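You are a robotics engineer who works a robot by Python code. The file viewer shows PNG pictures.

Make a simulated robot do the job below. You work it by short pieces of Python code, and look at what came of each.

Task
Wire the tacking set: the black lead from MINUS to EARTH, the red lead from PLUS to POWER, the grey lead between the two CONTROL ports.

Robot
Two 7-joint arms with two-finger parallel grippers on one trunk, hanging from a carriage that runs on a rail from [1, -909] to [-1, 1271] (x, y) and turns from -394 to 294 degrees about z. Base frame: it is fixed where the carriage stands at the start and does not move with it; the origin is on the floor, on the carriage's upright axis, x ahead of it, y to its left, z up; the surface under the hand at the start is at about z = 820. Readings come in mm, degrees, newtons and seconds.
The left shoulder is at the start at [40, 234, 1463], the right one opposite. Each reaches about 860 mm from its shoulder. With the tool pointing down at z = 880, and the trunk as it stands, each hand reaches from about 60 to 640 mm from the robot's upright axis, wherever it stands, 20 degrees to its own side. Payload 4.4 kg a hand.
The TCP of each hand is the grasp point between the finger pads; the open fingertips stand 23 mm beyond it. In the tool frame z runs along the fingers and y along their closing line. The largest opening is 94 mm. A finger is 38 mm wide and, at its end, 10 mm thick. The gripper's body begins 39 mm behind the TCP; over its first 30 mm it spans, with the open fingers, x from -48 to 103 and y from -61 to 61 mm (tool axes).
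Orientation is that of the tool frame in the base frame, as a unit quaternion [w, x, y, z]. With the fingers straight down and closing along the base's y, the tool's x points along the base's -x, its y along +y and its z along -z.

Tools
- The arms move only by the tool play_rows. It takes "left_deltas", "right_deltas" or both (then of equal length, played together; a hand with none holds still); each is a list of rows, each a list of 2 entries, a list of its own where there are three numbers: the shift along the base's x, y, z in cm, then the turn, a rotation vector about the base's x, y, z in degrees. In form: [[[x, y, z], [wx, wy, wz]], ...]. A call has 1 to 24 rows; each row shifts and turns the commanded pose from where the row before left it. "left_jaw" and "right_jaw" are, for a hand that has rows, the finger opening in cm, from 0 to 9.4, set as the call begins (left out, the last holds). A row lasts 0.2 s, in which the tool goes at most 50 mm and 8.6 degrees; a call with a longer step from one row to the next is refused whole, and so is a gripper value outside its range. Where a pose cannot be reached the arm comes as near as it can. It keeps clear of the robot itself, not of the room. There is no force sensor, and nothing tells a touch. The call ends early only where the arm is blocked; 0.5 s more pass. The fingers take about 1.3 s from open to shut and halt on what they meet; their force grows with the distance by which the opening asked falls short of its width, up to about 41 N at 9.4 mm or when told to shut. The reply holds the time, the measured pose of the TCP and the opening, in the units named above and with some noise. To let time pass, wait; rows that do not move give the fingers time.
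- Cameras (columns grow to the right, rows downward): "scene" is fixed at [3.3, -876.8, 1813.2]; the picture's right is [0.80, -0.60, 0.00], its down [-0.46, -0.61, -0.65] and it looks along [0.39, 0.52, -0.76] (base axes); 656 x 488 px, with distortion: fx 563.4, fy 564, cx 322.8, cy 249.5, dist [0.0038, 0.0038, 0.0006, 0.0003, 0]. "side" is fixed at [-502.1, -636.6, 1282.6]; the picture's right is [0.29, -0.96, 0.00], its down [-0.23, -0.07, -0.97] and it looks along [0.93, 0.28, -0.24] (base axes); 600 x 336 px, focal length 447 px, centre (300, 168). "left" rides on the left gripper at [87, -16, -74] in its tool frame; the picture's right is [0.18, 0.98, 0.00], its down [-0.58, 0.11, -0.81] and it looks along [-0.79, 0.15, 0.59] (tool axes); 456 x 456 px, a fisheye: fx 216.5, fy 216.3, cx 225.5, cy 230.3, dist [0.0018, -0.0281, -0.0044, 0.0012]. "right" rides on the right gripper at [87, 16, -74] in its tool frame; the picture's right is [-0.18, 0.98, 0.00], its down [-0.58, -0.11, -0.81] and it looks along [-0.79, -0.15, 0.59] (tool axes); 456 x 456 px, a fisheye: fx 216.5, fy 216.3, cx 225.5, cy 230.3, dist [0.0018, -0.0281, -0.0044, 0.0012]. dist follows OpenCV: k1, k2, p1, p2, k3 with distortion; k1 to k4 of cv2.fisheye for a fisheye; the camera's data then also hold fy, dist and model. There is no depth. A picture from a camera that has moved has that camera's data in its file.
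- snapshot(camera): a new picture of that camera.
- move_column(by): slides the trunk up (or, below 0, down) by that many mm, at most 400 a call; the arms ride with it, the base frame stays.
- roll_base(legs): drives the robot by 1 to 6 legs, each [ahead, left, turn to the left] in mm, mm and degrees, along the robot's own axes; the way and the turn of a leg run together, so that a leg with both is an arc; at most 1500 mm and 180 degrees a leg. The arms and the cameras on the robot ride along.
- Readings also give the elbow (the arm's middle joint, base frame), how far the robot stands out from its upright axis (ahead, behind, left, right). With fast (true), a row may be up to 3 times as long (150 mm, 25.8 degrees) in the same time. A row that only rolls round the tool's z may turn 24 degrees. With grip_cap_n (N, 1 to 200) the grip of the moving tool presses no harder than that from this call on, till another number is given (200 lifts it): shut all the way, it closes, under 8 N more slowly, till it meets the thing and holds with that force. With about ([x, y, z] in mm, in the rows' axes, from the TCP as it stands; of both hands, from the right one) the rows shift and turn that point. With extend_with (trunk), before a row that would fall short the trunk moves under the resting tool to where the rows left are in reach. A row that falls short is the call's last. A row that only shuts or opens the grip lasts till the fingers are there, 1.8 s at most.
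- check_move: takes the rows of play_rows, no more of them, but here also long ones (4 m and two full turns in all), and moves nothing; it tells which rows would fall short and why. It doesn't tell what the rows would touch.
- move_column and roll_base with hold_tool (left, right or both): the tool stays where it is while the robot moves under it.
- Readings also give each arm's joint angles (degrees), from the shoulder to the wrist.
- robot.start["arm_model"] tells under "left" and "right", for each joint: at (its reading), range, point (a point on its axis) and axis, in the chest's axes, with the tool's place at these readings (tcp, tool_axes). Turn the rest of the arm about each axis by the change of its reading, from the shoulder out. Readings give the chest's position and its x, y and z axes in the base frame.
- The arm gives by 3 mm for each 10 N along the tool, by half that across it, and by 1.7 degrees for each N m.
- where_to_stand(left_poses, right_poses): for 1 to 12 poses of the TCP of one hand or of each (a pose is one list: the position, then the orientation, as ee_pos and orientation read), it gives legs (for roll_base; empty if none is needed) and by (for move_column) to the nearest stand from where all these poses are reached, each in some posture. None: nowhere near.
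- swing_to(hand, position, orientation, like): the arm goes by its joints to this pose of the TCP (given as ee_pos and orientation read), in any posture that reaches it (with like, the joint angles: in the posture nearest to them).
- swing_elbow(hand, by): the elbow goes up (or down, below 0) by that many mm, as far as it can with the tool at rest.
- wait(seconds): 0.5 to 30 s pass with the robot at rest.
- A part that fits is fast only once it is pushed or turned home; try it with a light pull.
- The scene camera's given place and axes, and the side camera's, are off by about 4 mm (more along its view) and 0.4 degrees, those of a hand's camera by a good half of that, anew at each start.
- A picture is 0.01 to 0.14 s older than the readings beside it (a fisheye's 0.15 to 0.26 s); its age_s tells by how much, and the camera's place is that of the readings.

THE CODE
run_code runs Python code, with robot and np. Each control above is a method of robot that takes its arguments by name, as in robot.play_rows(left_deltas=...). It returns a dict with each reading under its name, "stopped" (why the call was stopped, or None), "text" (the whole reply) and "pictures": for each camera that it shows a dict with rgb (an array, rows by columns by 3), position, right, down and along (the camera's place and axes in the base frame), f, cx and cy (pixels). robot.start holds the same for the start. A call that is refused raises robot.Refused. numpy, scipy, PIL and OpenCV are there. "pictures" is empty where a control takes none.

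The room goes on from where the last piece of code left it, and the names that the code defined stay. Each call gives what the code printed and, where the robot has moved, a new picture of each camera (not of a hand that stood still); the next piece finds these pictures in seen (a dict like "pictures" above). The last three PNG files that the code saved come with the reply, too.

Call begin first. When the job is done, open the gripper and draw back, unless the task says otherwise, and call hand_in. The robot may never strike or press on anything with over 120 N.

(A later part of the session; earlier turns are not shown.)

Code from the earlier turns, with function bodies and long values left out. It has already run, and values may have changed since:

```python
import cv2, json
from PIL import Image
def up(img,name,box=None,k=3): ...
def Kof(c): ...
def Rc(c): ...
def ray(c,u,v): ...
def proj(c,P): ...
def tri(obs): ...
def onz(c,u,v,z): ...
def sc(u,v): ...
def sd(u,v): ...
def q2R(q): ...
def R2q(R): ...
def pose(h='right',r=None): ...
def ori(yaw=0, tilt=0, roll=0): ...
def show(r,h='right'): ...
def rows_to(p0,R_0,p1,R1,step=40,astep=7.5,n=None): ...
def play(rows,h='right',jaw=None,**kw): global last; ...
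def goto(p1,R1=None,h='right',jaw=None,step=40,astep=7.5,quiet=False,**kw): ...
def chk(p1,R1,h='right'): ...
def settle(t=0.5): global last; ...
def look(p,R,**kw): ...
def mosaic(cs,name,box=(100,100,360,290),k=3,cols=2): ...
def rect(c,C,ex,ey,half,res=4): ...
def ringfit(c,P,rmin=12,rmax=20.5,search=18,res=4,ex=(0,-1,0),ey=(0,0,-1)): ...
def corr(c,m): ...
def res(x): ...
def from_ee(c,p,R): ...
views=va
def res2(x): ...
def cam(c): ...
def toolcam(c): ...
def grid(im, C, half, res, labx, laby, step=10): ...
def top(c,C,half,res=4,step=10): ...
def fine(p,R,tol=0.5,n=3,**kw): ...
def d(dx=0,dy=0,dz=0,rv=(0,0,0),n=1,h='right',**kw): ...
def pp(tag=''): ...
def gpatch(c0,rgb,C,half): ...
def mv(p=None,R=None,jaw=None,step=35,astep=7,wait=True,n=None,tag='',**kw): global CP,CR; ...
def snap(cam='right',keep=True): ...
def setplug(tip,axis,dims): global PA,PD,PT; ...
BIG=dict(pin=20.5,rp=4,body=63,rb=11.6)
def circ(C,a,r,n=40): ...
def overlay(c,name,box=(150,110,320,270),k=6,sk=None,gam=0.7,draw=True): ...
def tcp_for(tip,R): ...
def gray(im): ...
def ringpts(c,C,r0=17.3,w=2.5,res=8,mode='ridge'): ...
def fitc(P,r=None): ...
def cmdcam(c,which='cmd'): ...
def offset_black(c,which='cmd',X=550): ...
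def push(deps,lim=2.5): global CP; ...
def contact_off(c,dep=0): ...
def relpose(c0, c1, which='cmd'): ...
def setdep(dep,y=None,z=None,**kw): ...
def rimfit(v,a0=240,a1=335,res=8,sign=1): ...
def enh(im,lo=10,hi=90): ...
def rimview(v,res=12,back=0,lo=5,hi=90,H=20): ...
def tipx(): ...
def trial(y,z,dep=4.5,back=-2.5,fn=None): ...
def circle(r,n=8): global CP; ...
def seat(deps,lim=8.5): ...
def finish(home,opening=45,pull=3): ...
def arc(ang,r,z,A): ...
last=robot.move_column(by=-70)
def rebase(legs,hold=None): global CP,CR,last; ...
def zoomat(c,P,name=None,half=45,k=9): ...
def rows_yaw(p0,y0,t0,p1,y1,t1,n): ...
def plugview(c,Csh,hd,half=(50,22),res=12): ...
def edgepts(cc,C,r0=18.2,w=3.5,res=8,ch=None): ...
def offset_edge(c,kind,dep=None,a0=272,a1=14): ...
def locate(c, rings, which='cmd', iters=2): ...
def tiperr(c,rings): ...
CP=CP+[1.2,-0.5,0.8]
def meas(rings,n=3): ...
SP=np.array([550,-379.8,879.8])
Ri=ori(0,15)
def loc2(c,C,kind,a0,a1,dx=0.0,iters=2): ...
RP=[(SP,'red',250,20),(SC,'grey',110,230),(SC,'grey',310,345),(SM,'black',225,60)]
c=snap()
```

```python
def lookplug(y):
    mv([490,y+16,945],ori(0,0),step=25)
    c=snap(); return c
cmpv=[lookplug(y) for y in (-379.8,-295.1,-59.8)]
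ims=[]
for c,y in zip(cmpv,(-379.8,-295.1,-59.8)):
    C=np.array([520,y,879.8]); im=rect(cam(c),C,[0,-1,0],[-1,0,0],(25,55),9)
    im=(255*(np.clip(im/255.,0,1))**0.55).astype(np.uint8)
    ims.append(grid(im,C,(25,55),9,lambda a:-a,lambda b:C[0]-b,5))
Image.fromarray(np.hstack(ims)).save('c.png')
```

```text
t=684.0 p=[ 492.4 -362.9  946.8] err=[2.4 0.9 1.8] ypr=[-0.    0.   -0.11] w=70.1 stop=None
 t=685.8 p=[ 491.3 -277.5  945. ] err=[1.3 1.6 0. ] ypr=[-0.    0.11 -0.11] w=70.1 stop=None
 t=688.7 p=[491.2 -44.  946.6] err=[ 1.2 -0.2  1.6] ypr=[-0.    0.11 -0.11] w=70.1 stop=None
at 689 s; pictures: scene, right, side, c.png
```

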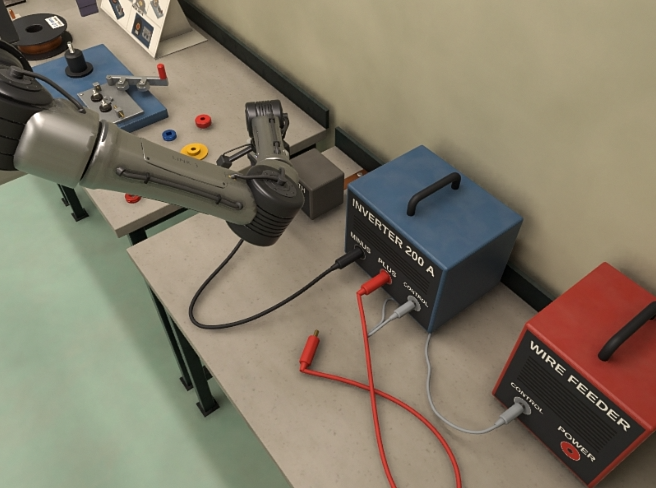

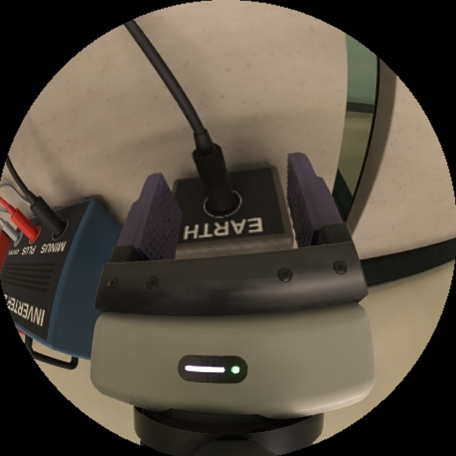

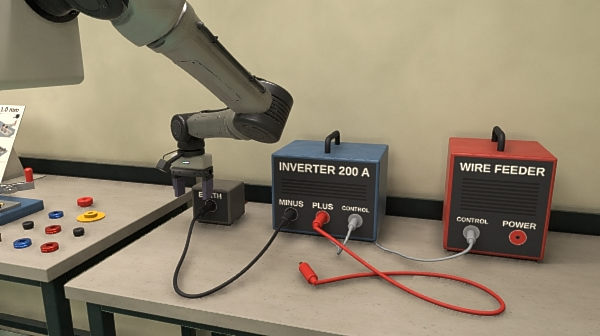

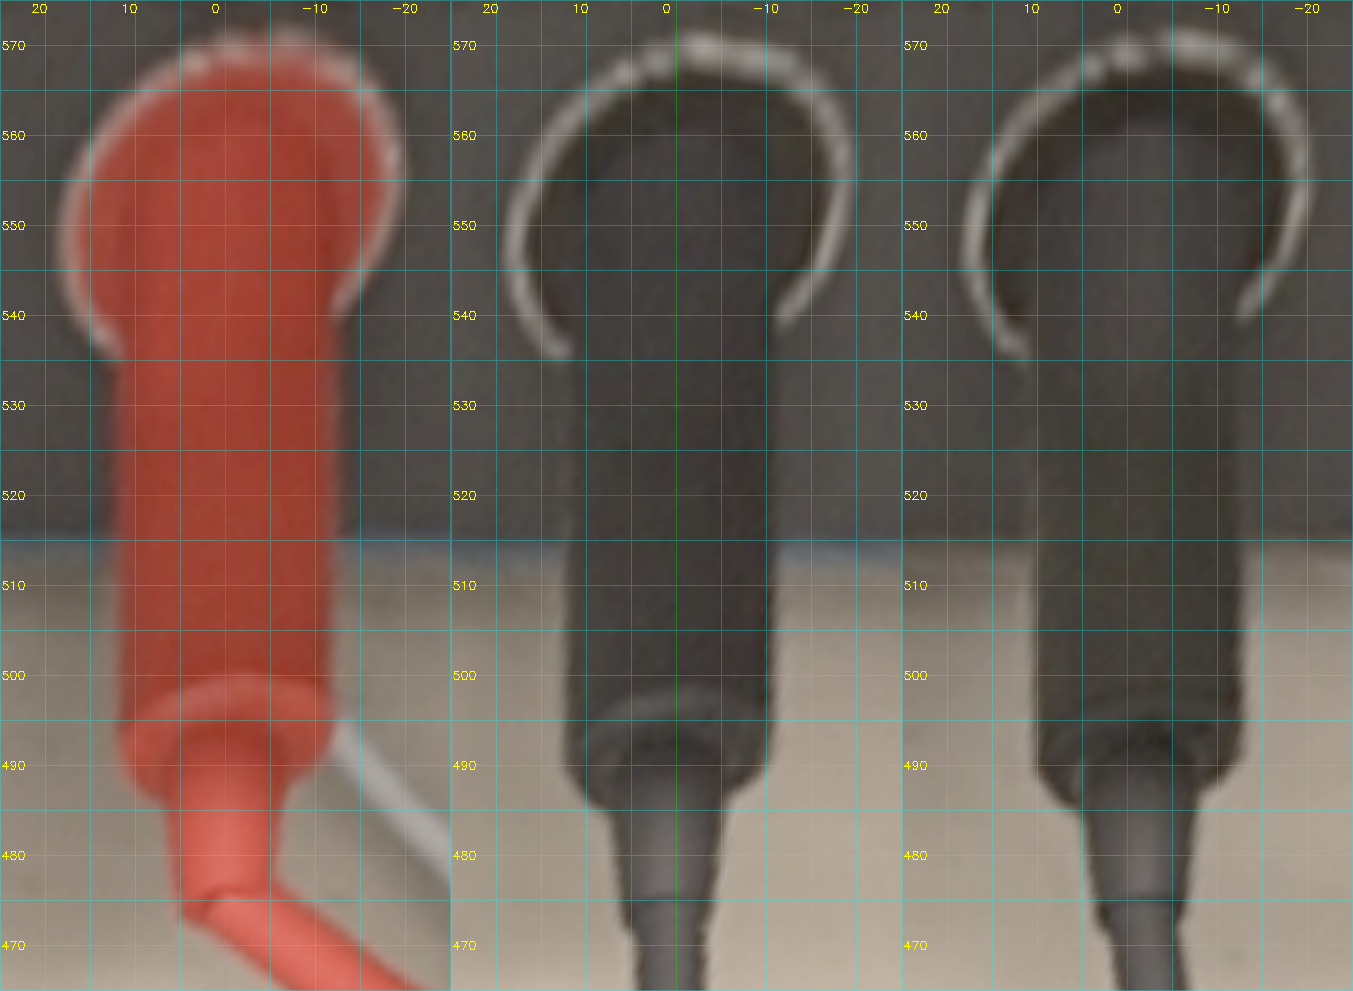

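```python
SE=np.array([550,-59.8,879.8])
mv([497,-60.5,935],Ri,jaw=42,step=15)
mv([503,-60.8,896.5],step=10)
RE=[(SE,'black',250,20)]
c0=snap()
mv(jaw=0); settle(1.0); pp()
c1=snap(); p1=pose()[0]
x0=CP[0]
for d in (4,8,10):
    mv([x0+d,CP[1],CP[2]],step=2,tag=f'+{d}')
circle(0.9); pp(); c2=snap()
mv([x0,CP[1],CP[2]],step=3); c3=snap()
Image.fromarray(np.hstack([overlay(x,None,(190,140,270,260),5,draw=False,gam=0.5) for x in (c0,c1,c2,c3)])).save('b.png')
```

```text
t=690.1 p=[497.4 -59.5 937.1] err=[0.4 1.  2.1] ypr=[-0.13 -0.1  15.29] w=42.3 stop=None
 t=691.7 p=[503.8 -60.8 897.5] err=[0.8 0.  1. ] ypr=[-0.13 -0.1  15.29] w=42.3 stop=None
 t=693.2 p=[503.5 -60.  897.4] err=[0.5 0.8 0.9] ypr=[ 0.13  0.1  15.29] w=22.5 stop=None
 694.2 [503.5 -60.1 897.4] [ 0.24  0.08 15.29] 22.5 [0.0, 43.7, 1396.9] None
+4 t=695.3 p=[503.5 -60.1 897.5] err=[-3.5  0.7  1. ] ypr=[ 0.26  0.2  15.29] w=22.5 stop=None
+8 t=696.5 p=[503.7 -59.9 897.7] err=[-7.3  0.9  1.2] ypr=[ 0.13  0.1  14.93] w=22.5 stop=None
+10 t=697.6 p=[503.8 -59.8 897.6] err=[-9.2  1.   1.1] ypr=[ 0.11 -0.01 14.93] w=22.5 stop=None
 700.2 [503.9 -59.7 897.8] [ 0.11 -0.01 14.82] 22.5 [-2.6, 42.5, 1397.6] None
 t=701.8 p=[503.7 -59.9 897.5] err=[0.7 0.9 1. ] ypr=[ 0.37  0.18 15.06] w=22.5 stop=None
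at 702 s; pictures: scene, right, side, b.png
```

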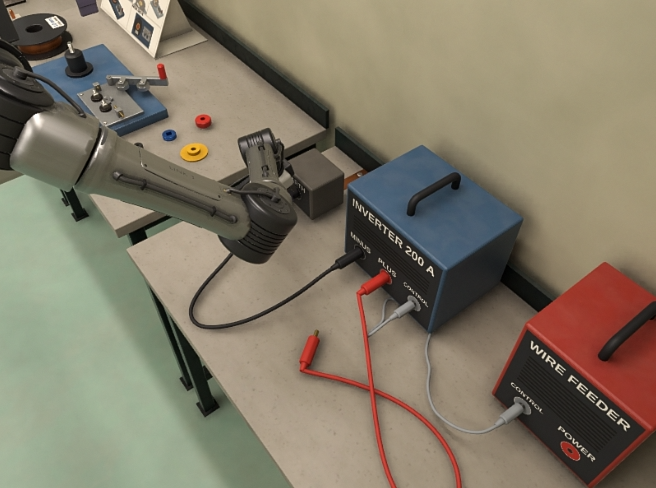

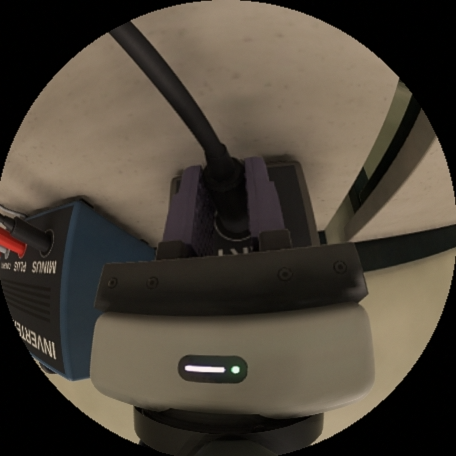

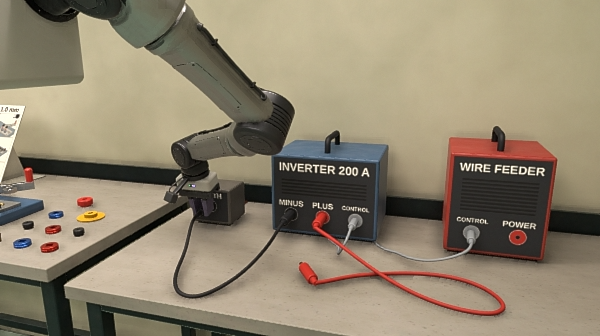

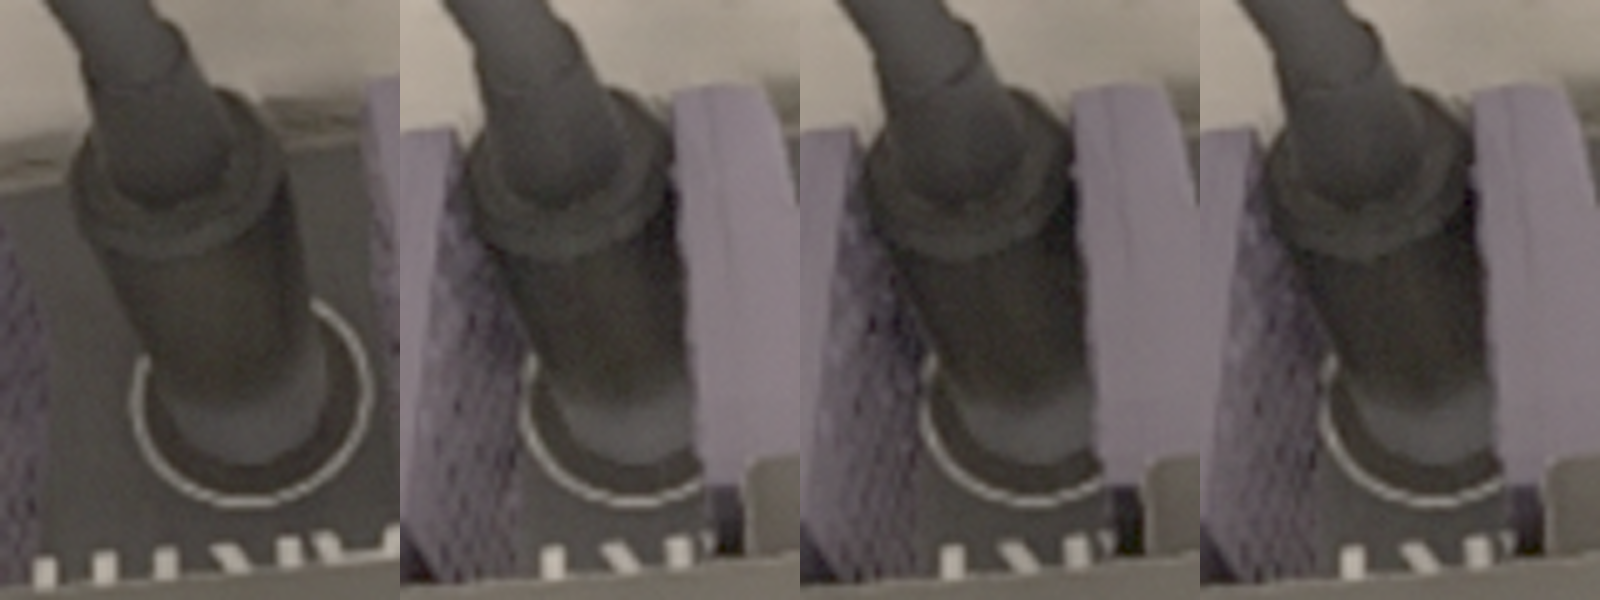

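```python
mv(jaw=45); settle(0.5)
mv(CP+[-8,0,50],step=15,wait=False)
mv([440,-150,1010],ori(0,0),wait=False)
mv([400,-440,1030],ori(0,0))
rebase([[0,-200,0]])
mv([390,-700,1100],ori(0,-10))
c=snap()
Image.fromarray(top(cam(c),[350,-720,826],(400,230),2,40)).save('c.png')
```

```text
t=703.3 p=[504.2 -60.9 897.6] err=[ 1.2 -0.1  1.1] ypr=[-0.21  0.14 15.06] w=45.5 stop=None
 t=705.1 p=[496.4 -59.9 947.3] err=[1.4 0.9 0.8] ypr=[-0.21  0.14 14.95] w=45.5 stop=None
 t=706.4 p=[ 441.3 -150.3 1010.2] err=[ 1.3 -0.3  0.2] ypr=[-0.11 -0.11  0.  ] w=45.5 stop=None
 t=709.2 p=[ 401.3 -439.7 1031.9] err=[1.3 0.3 1.9] ypr=[-0.11 -0.23 -0.11] w=45.5 stop=None
None [-0.9, -156.8, 0.2] [0.5, -157.2, 1396.4]
t=712.1 right p=[ 400.3 -638.4 1032.1] yaw/roll/tilt=-0.1,-0.2,-0.1 w=45.5 stopped=None j=[45.0, 77.7, -71.8, 103.8, 74.1, -67.3, 28.0]
 t=713.6 p=[ 390.2 -700.6 1097.8] err=[ 0.2 -0.6 -2.2] ypr=[-0.02  0.23 -9.87] w=45.5 stop=None
at 714 s; pictures: scene, right, left, side, c.png
```

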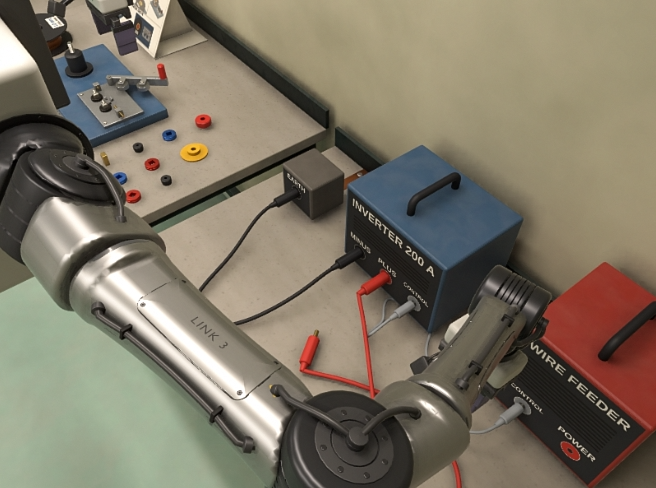

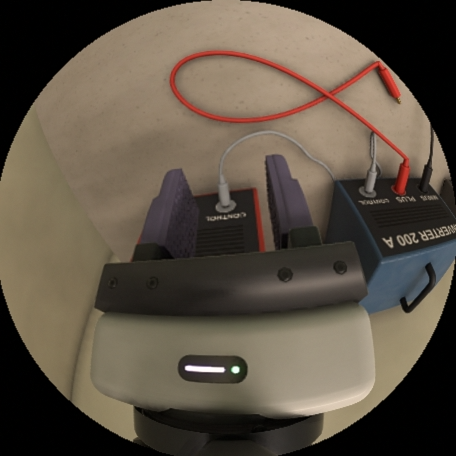

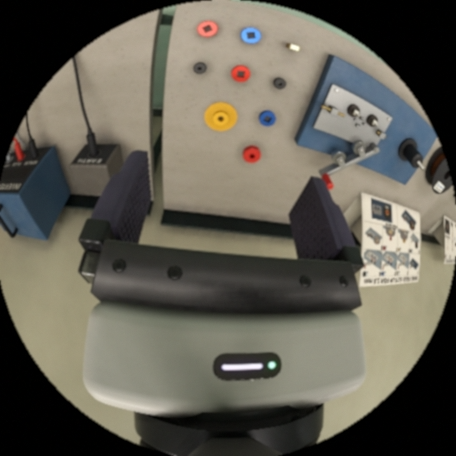

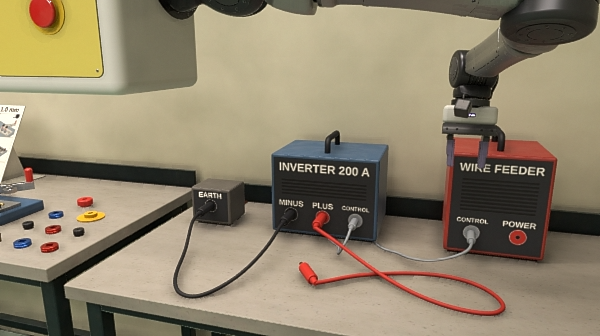

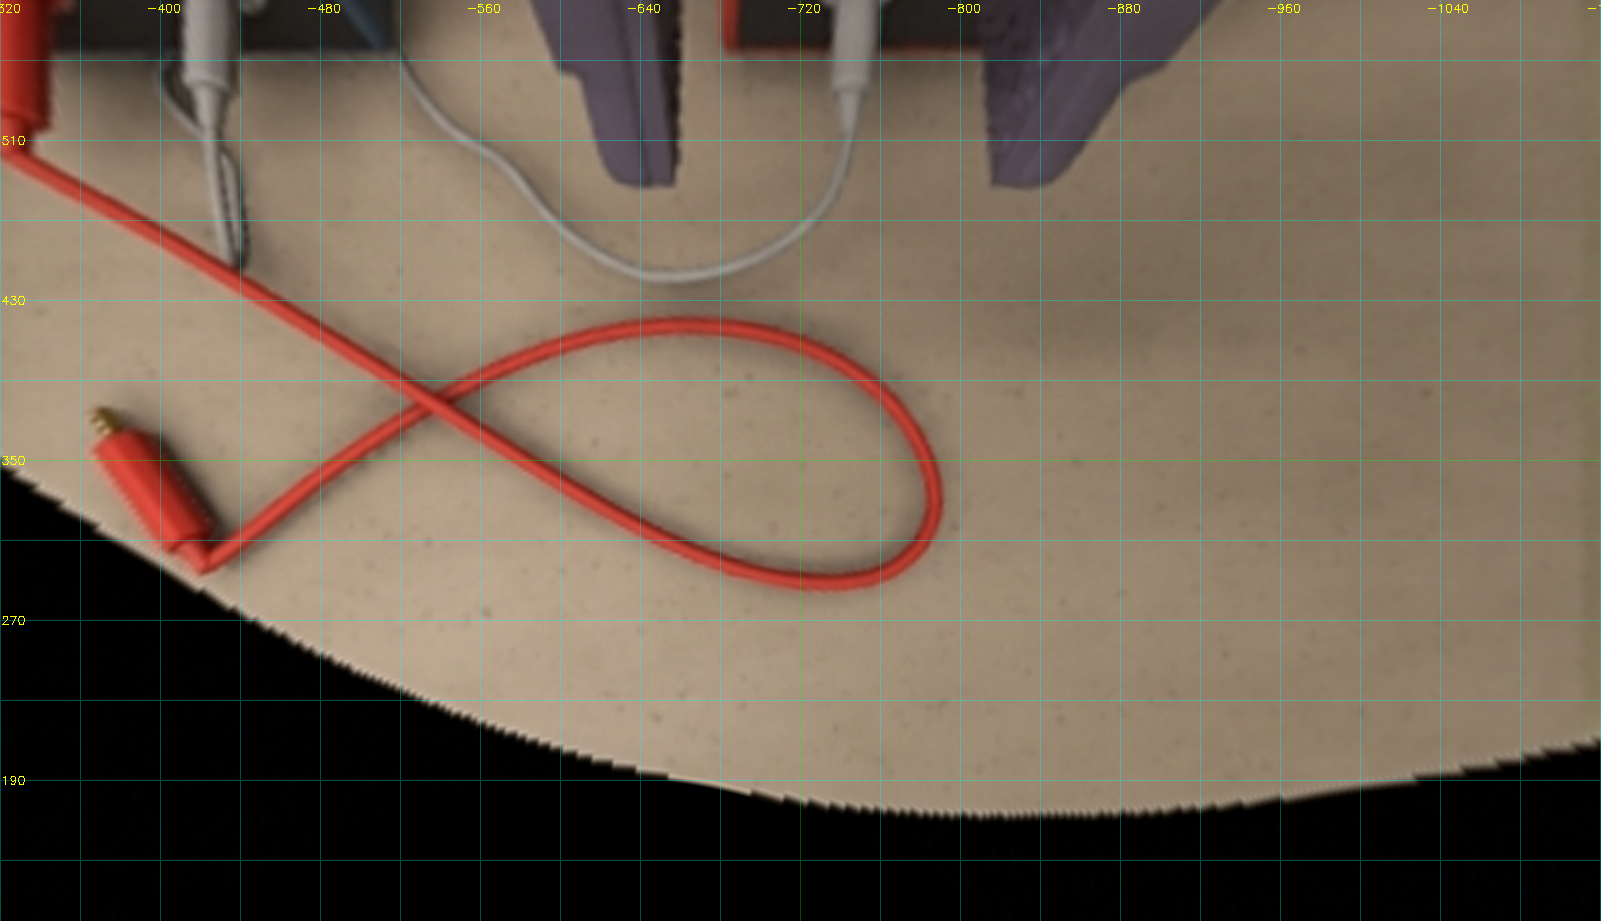

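```python
mv([345,-480,1010],ori(15,0),wait=False)
mv([325,-405,900],ori(35,15),jaw=44,step=25)
show(last)
c=snap()
Image.fromarray(plugview(c,[360,-381,831.6],35,(65,25),9)).save('b.png')
print(cam(c)['position'])
```

```text
t=715.4 p=[ 345.9 -479.6 1008.9] err=[ 0.9  0.4 -1.1] ypr=[15.17 -0.1  -0.13] w=45.5 stop=None
 t=717.7 p=[ 326.  -405.1  898.8] err=[ 1.  -0.1 -1.2] ypr=[34.97 -0.01 14.93] w=44.4 stop=None
t=717.7 right p=[ 326.  -405.1  898.8] yaw/roll/tilt=35.0,-0.0,14.9 w=44.4 stopped=None j=[29.7, 57.7, -81.2, 116.9, 31.1, -55.9, 36.1]
[ 232.84 -451.6   948.53]
at 718 s; pictures: scene, right, side, b.png
```

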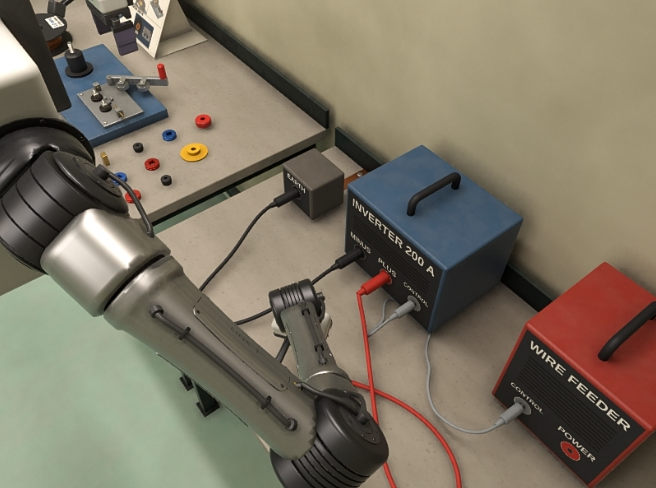

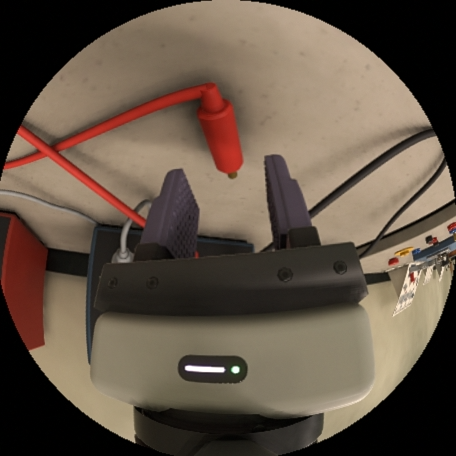

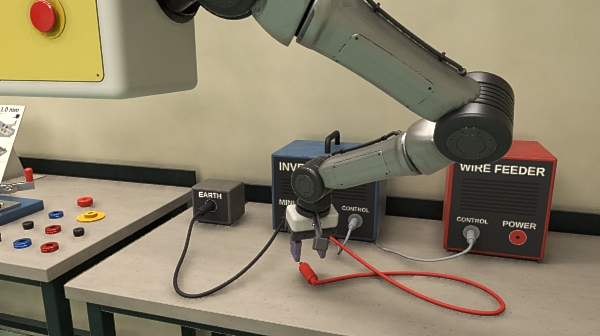

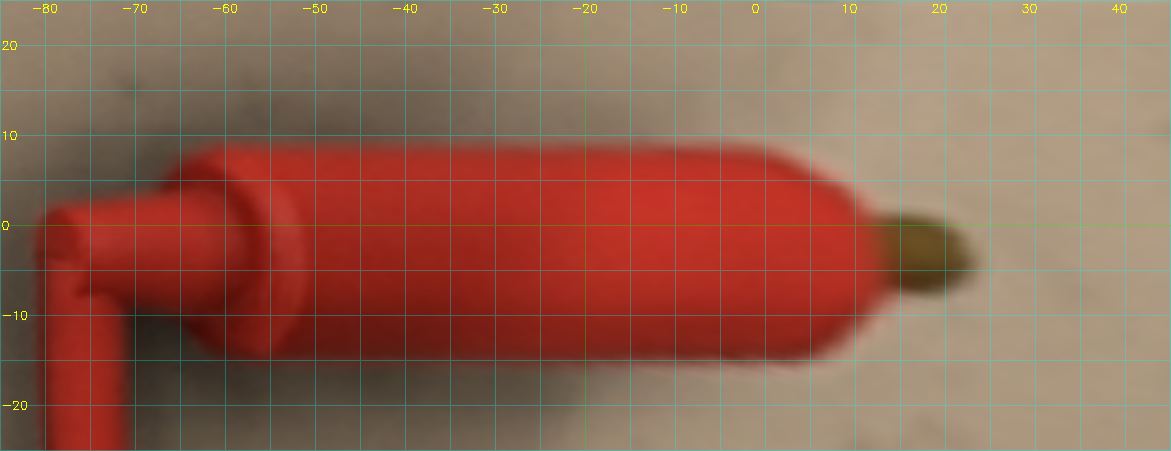

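```python
mv([322.8,-410.3,870],ori(34.7,15),jaw=38,step=15,wait=False)
mv([322.8,-410.3,850.0],step=8)
c1=snap()
mv(jaw=0,grip_cap_n=200); settle(1.0); pp()
cg=snap()
a=np.array([np.cos(np.radians(34.7)),np.sin(np.radians(34.7)),0])
setplug(np.array([360.96,-384.1,831.6])+20.5*a,a,BIG)
print(rimfit(cg,240,320))
Image.fromarray(np.hstack([overlay(x,None,(160,100,300,260),5) for x in (c1,cg)])).save('b.png')
```

```text
t=718.9 p=[ 323.9 -409.8  868.8] err=[ 1.1  0.5 -1.2] ypr=[34.97 -0.01 14.93] w=38.3 stop=None
 t=720.5 p=[ 324.5 -411.6  848.3] err=[ 1.7 -1.3 -1.7] ypr=[34.97 -0.01 14.93] w=38.3 stop=None
 t=721.9 p=[ 324.5 -411.5  848.4] err=[ 1.7 -1.2 -1.6] ypr=[34.5   0.05 14.94] w=22.5 stop=None
 722.9 [ 324.5 -411.5  848.4] [34.5   0.05 14.94] 22.5 [0.4, -156.0, 1392.7] None
tip in tool [-59.63   0.    34.16] axis [-0.97  0.    0.26]
(np.float64(-0.6641926861260972), np.float64(-0.8231877572209672), np.float64(0.1705277284819813))
at 723 s; pictures: scene, right, side, b.png
```

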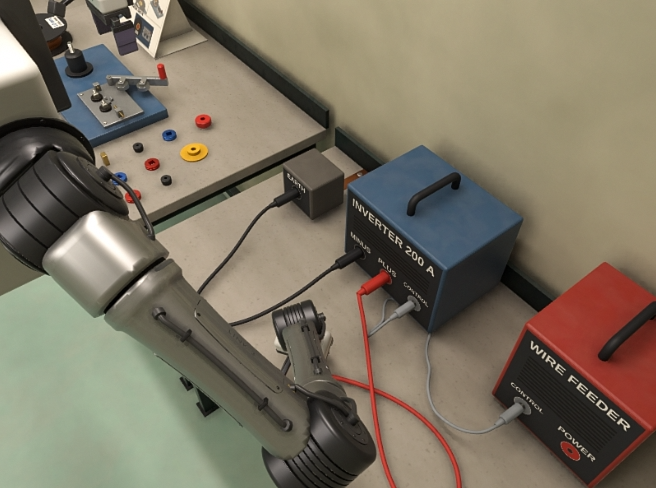

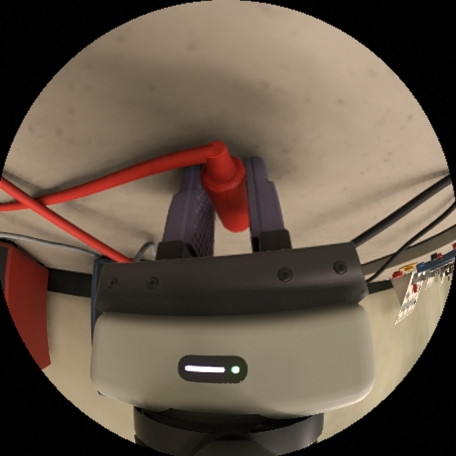

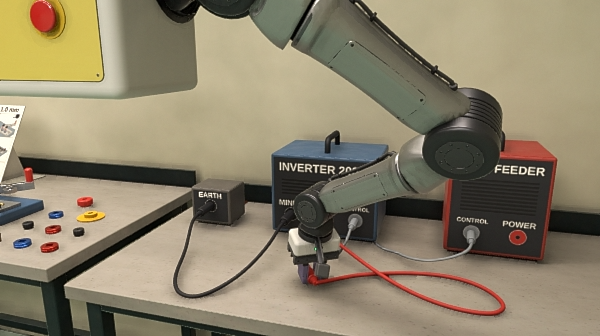

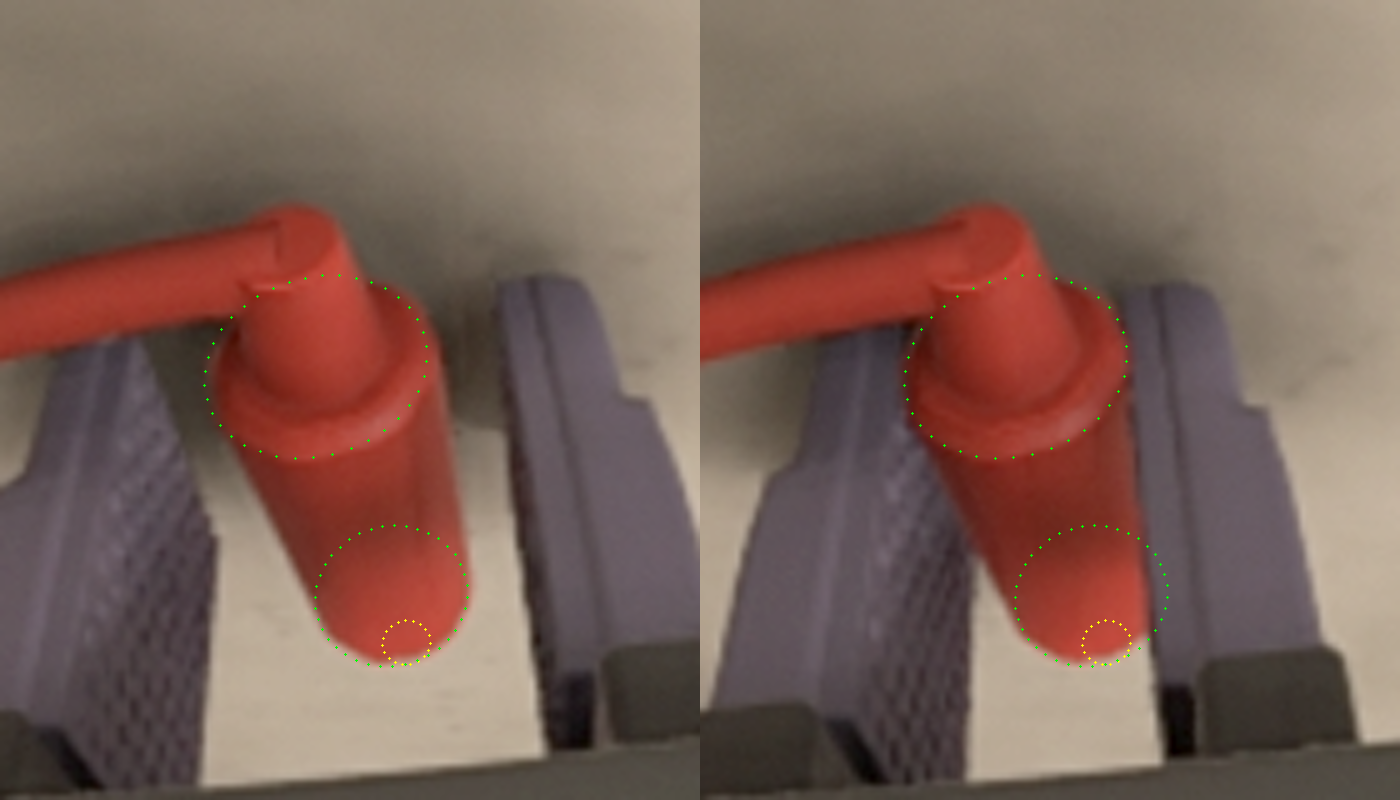

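```python
mv([322,-412,880],step=12,wait=False)
mv([310,-470,1000],ori(50,15),step=15)
d1=snap('side',keep=False); s1=snap('scene',keep=False)
mv([310,-570,1130],ori(50,15),step=15)
d2=snap('side',keep=False)
Image.fromarray(np.vstack([cv2.resize(d['rgb'][60:,200:],None,fx=2,fy=2,interpolation=cv2.INTER_CUBIC) for d in (d1,d2)])).save('a.png')
```

```text
t=724.0 p=[ 322.6 -411.6  878.2] err=[ 0.6  0.4 -1.8] ypr=[34.5   0.05 14.94] w=22.5 stop=None
 t=726.6 p=[ 311.1 -470.6  998.7] err=[ 1.1 -0.6 -1.3] ypr=[49.86 -0.14 15.02] w=22.5 stop=None
 t=729.8 p=[ 312.5 -569.7 1127.7] err=[ 2.5  0.3 -2.3] ypr=[49.86 -0.14 15.02] w=22.5 stop=None
at 730 s; pictures: scene, right, side, a.png
```

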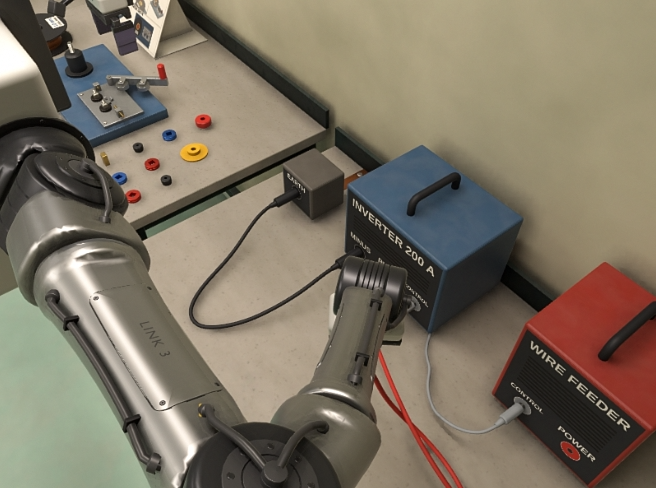

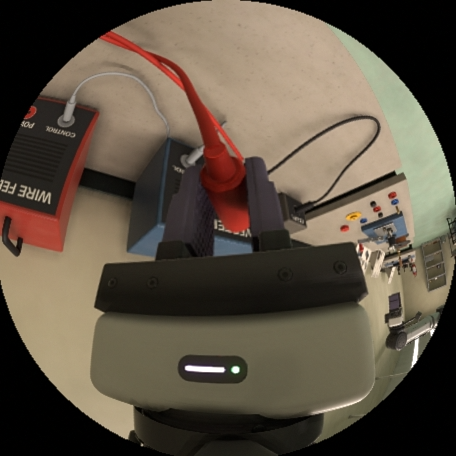

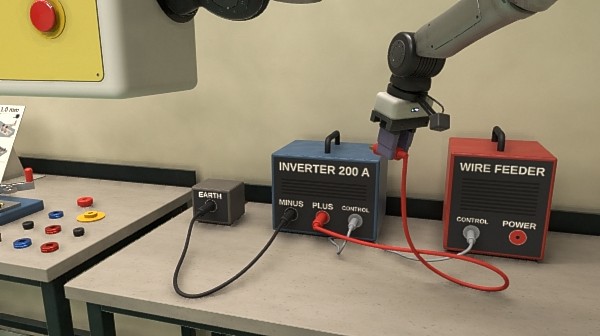

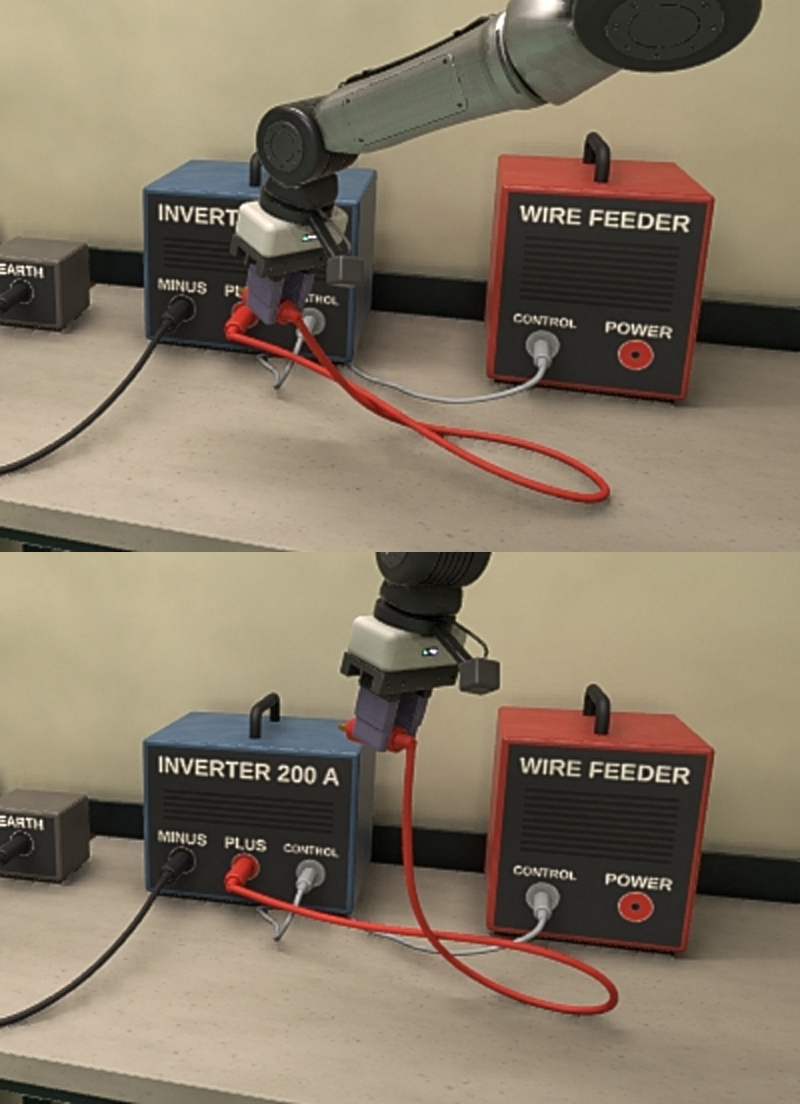

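```python
mv([200,-640,1130],ori(20,15),step=15)
d1=snap('side',keep=False); s1=snap('scene',keep=False)
mv([190,-790,1130],ori(0,15),step=15); settle(2)
d2=snap('side',keep=False)
Image.fromarray(np.vstack([cv2.resize(d['rgb'][60:,200:],None,fx=2,fy=2,interpolation=cv2.INTER_CUBIC) for d in (d1,d2)])).save('a.png')
```

```text
t=732.5 p=[ 202.  -641.4 1128. ] err=[ 2.  -1.4 -2. ] ypr=[20.34  0.08 15.19] w=22.5 stop=None
 t=735.9 p=[ 191.2 -790.8 1128.6] err=[ 1.2 -0.8 -1.4] ypr=[ 0.13  0.1  15.06] w=22.5 stop=None
at 738 s; pictures: scene, right, side, a.png
```

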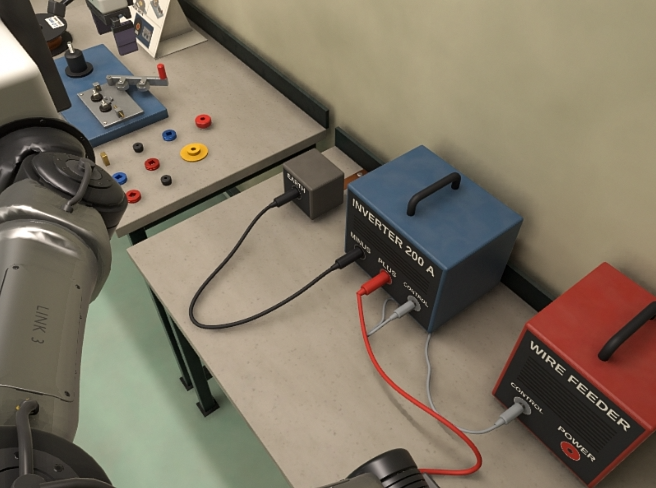

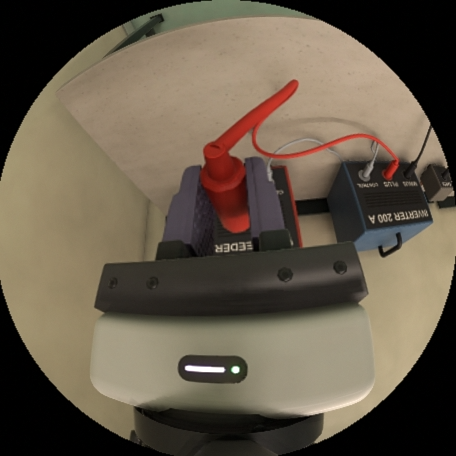

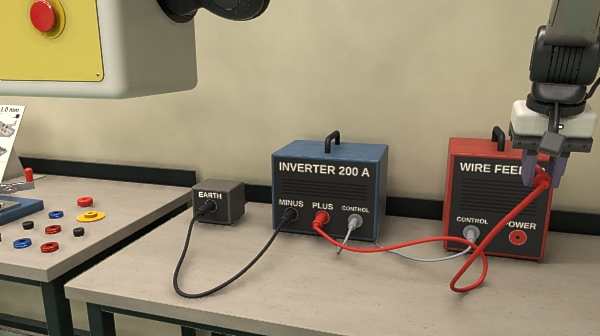

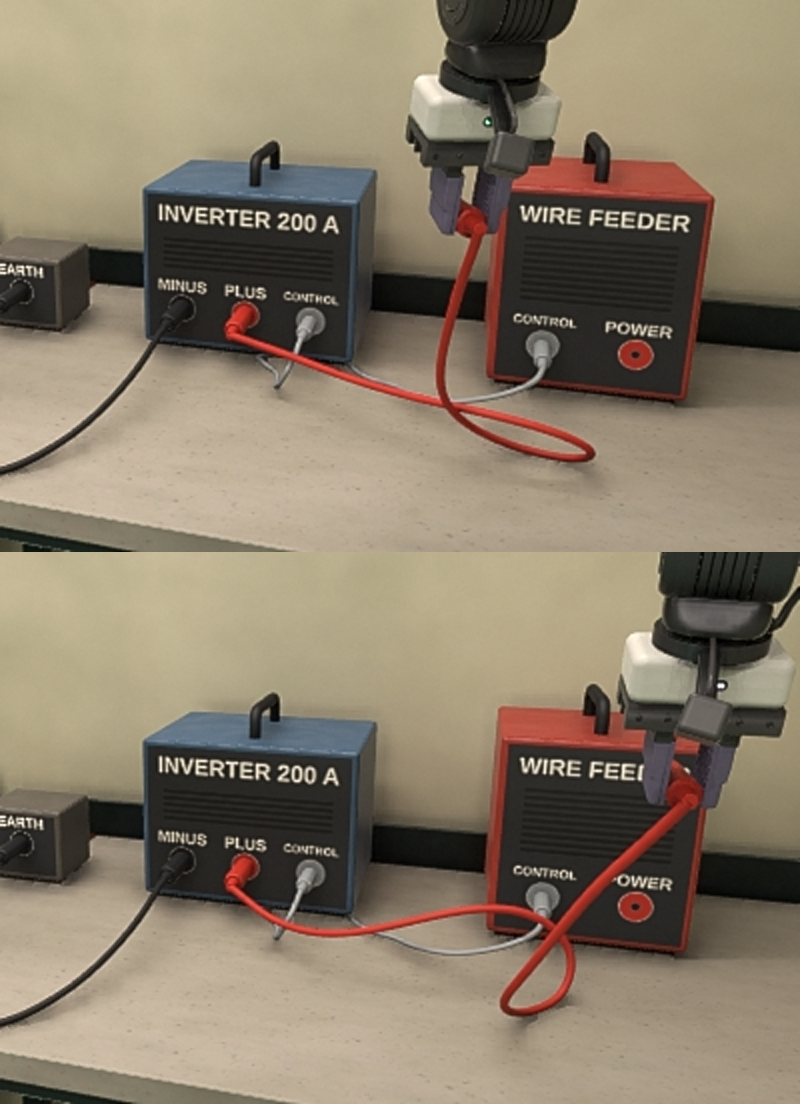

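```python
rebase([[0,-140,0]])
print(last['stands out'])
mv([260,-930,1030],ori(0,15),step=15)
d1=snap('side',keep=False); print(last['stands out'])
mv([320,-870,930],Ri,step=12); settle(1)
d2=snap('side',keep=False); print(last['stands out'])
Image.fromarray(np.vstack([cv2.resize(d['rgb'][60:,200:],None,fx=2,fy=2,interpolation=cv2.INTER_CUBIC) for d in (d1,d2)])).save('a.png')
```

```text
None [-4.3, -295.7, 0.3] [0.8, -295.8, 1391.6]
t=740.7 right p=[ 192.8 -930.1 1127.1] yaw/roll/tilt=0.0,0.1,15.1 w=22.5 stopped=None j=[48.5, 121.2, -91.4, 115.4, 98.5, -32.7, -10.9]
[383.0, 163.0, 679.0, 683.0]
 t=743.3 p=[ 259.  -929.4 1031.3] err=[-1.   0.6  1.3] ypr=[ 0.13  0.1  15.06] w=22.5 stop=None
[383.0, 94.0, 679.0, 689.0]
 t=746.4 p=[ 319.1 -869.4  929.4] err=[-0.9  0.6 -0.6] ypr=[ 0.13  0.1  15.06] w=22.5 stop=None
[383.0, 94.0, 679.0, 672.0]
at 747 s; pictures: scene, right, left, side, a.png
```

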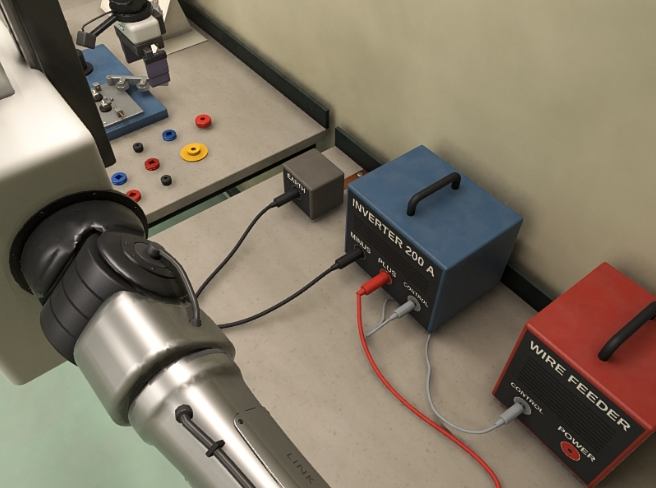

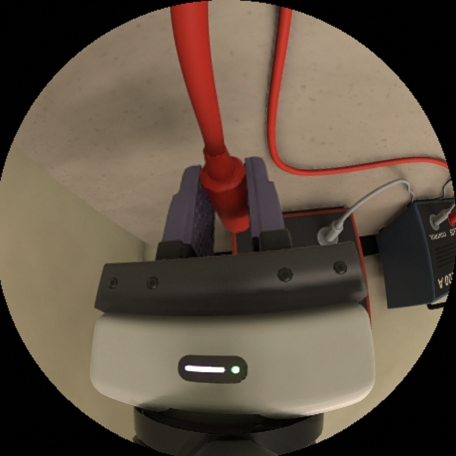

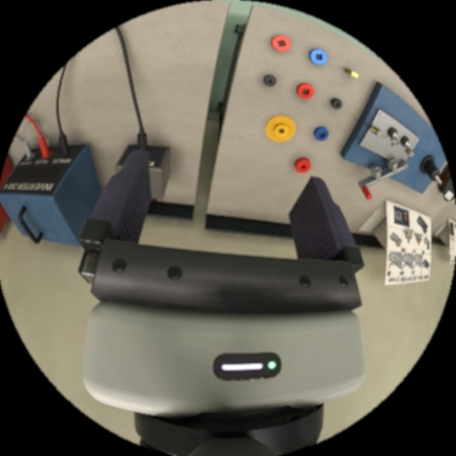

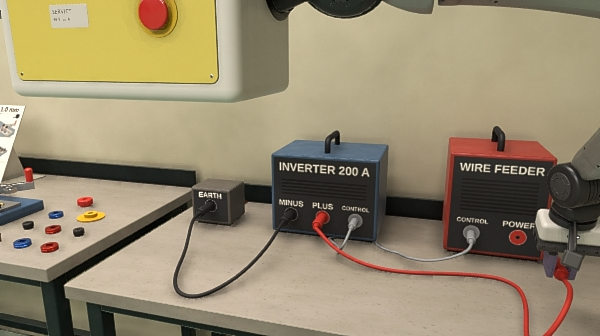

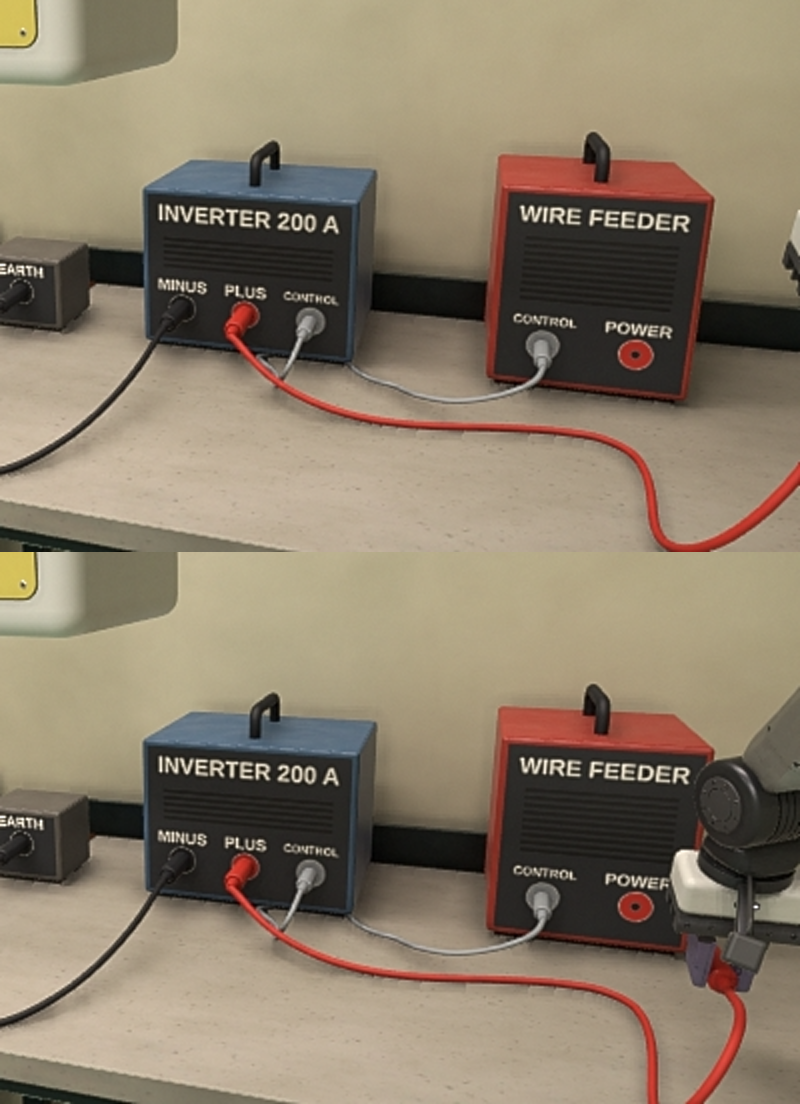

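```python
SW=np.array([550,-839.85,879.8]); SF=np.array([550,-740,879.8])
mv([400,-842,905],Ri,step=12,wait=False)
mv(tcp_for(SW+[-40,0,0],Ri),Ri,step=8); print(last['stands out'])
c0=snap(); print('rimfit',rimfit(views[-2],240,320))
mv(tcp_for(SW+[-10,0,0],Ri),Ri,step=6); print(last['stands out'])
RW=[(SW,'red',250,20),(SF,'grey',225,60)]
c=snap(); tiperr(c,RW); loc2(c,SW,'red',250,20,tipx()+10)
Image.fromarray(np.hstack([overlay(x,None,(170,130,290,270),6,sk=SW) for x in (c0,c)])).save('b.png')
```

```text
t=749.4 p=[ 398.2 -841.   906.8] err=[-1.8  1.   1.8] ypr=[ 0.02  0.11 15.06] w=22.5 stop=None
 t=751.6 p=[ 442.7 -838.7  898.3] err=[-0.86  1.15  0.94] ypr=[ 0.02  0.11 15.06] w=22.5 stop=None
[477.0, 94.0, 679.0, 635.0]
rimfit (np.float64(-0.6641926861260972), np.float64(-0.8231877572209672), np.float64(0.1705277284819813))
 t=753.6 p=[ 472.7 -838.2  898.4] err=[-0.86  1.65  1.04] ypr=[ 0.13  0.1  15.06] w=22.5 stop=None
[507.0, 94.0, 679.0, 624.0]
   tip rel. socket [-10.87   1.38   1.21] hand-cmd [-0.87  1.38  1.21] 0.12 82
   tip rel [-10.84   1.35   1.09] sd 0.11 33 read -10.8
at 754 s; pictures: scene, right, side, b.png
```

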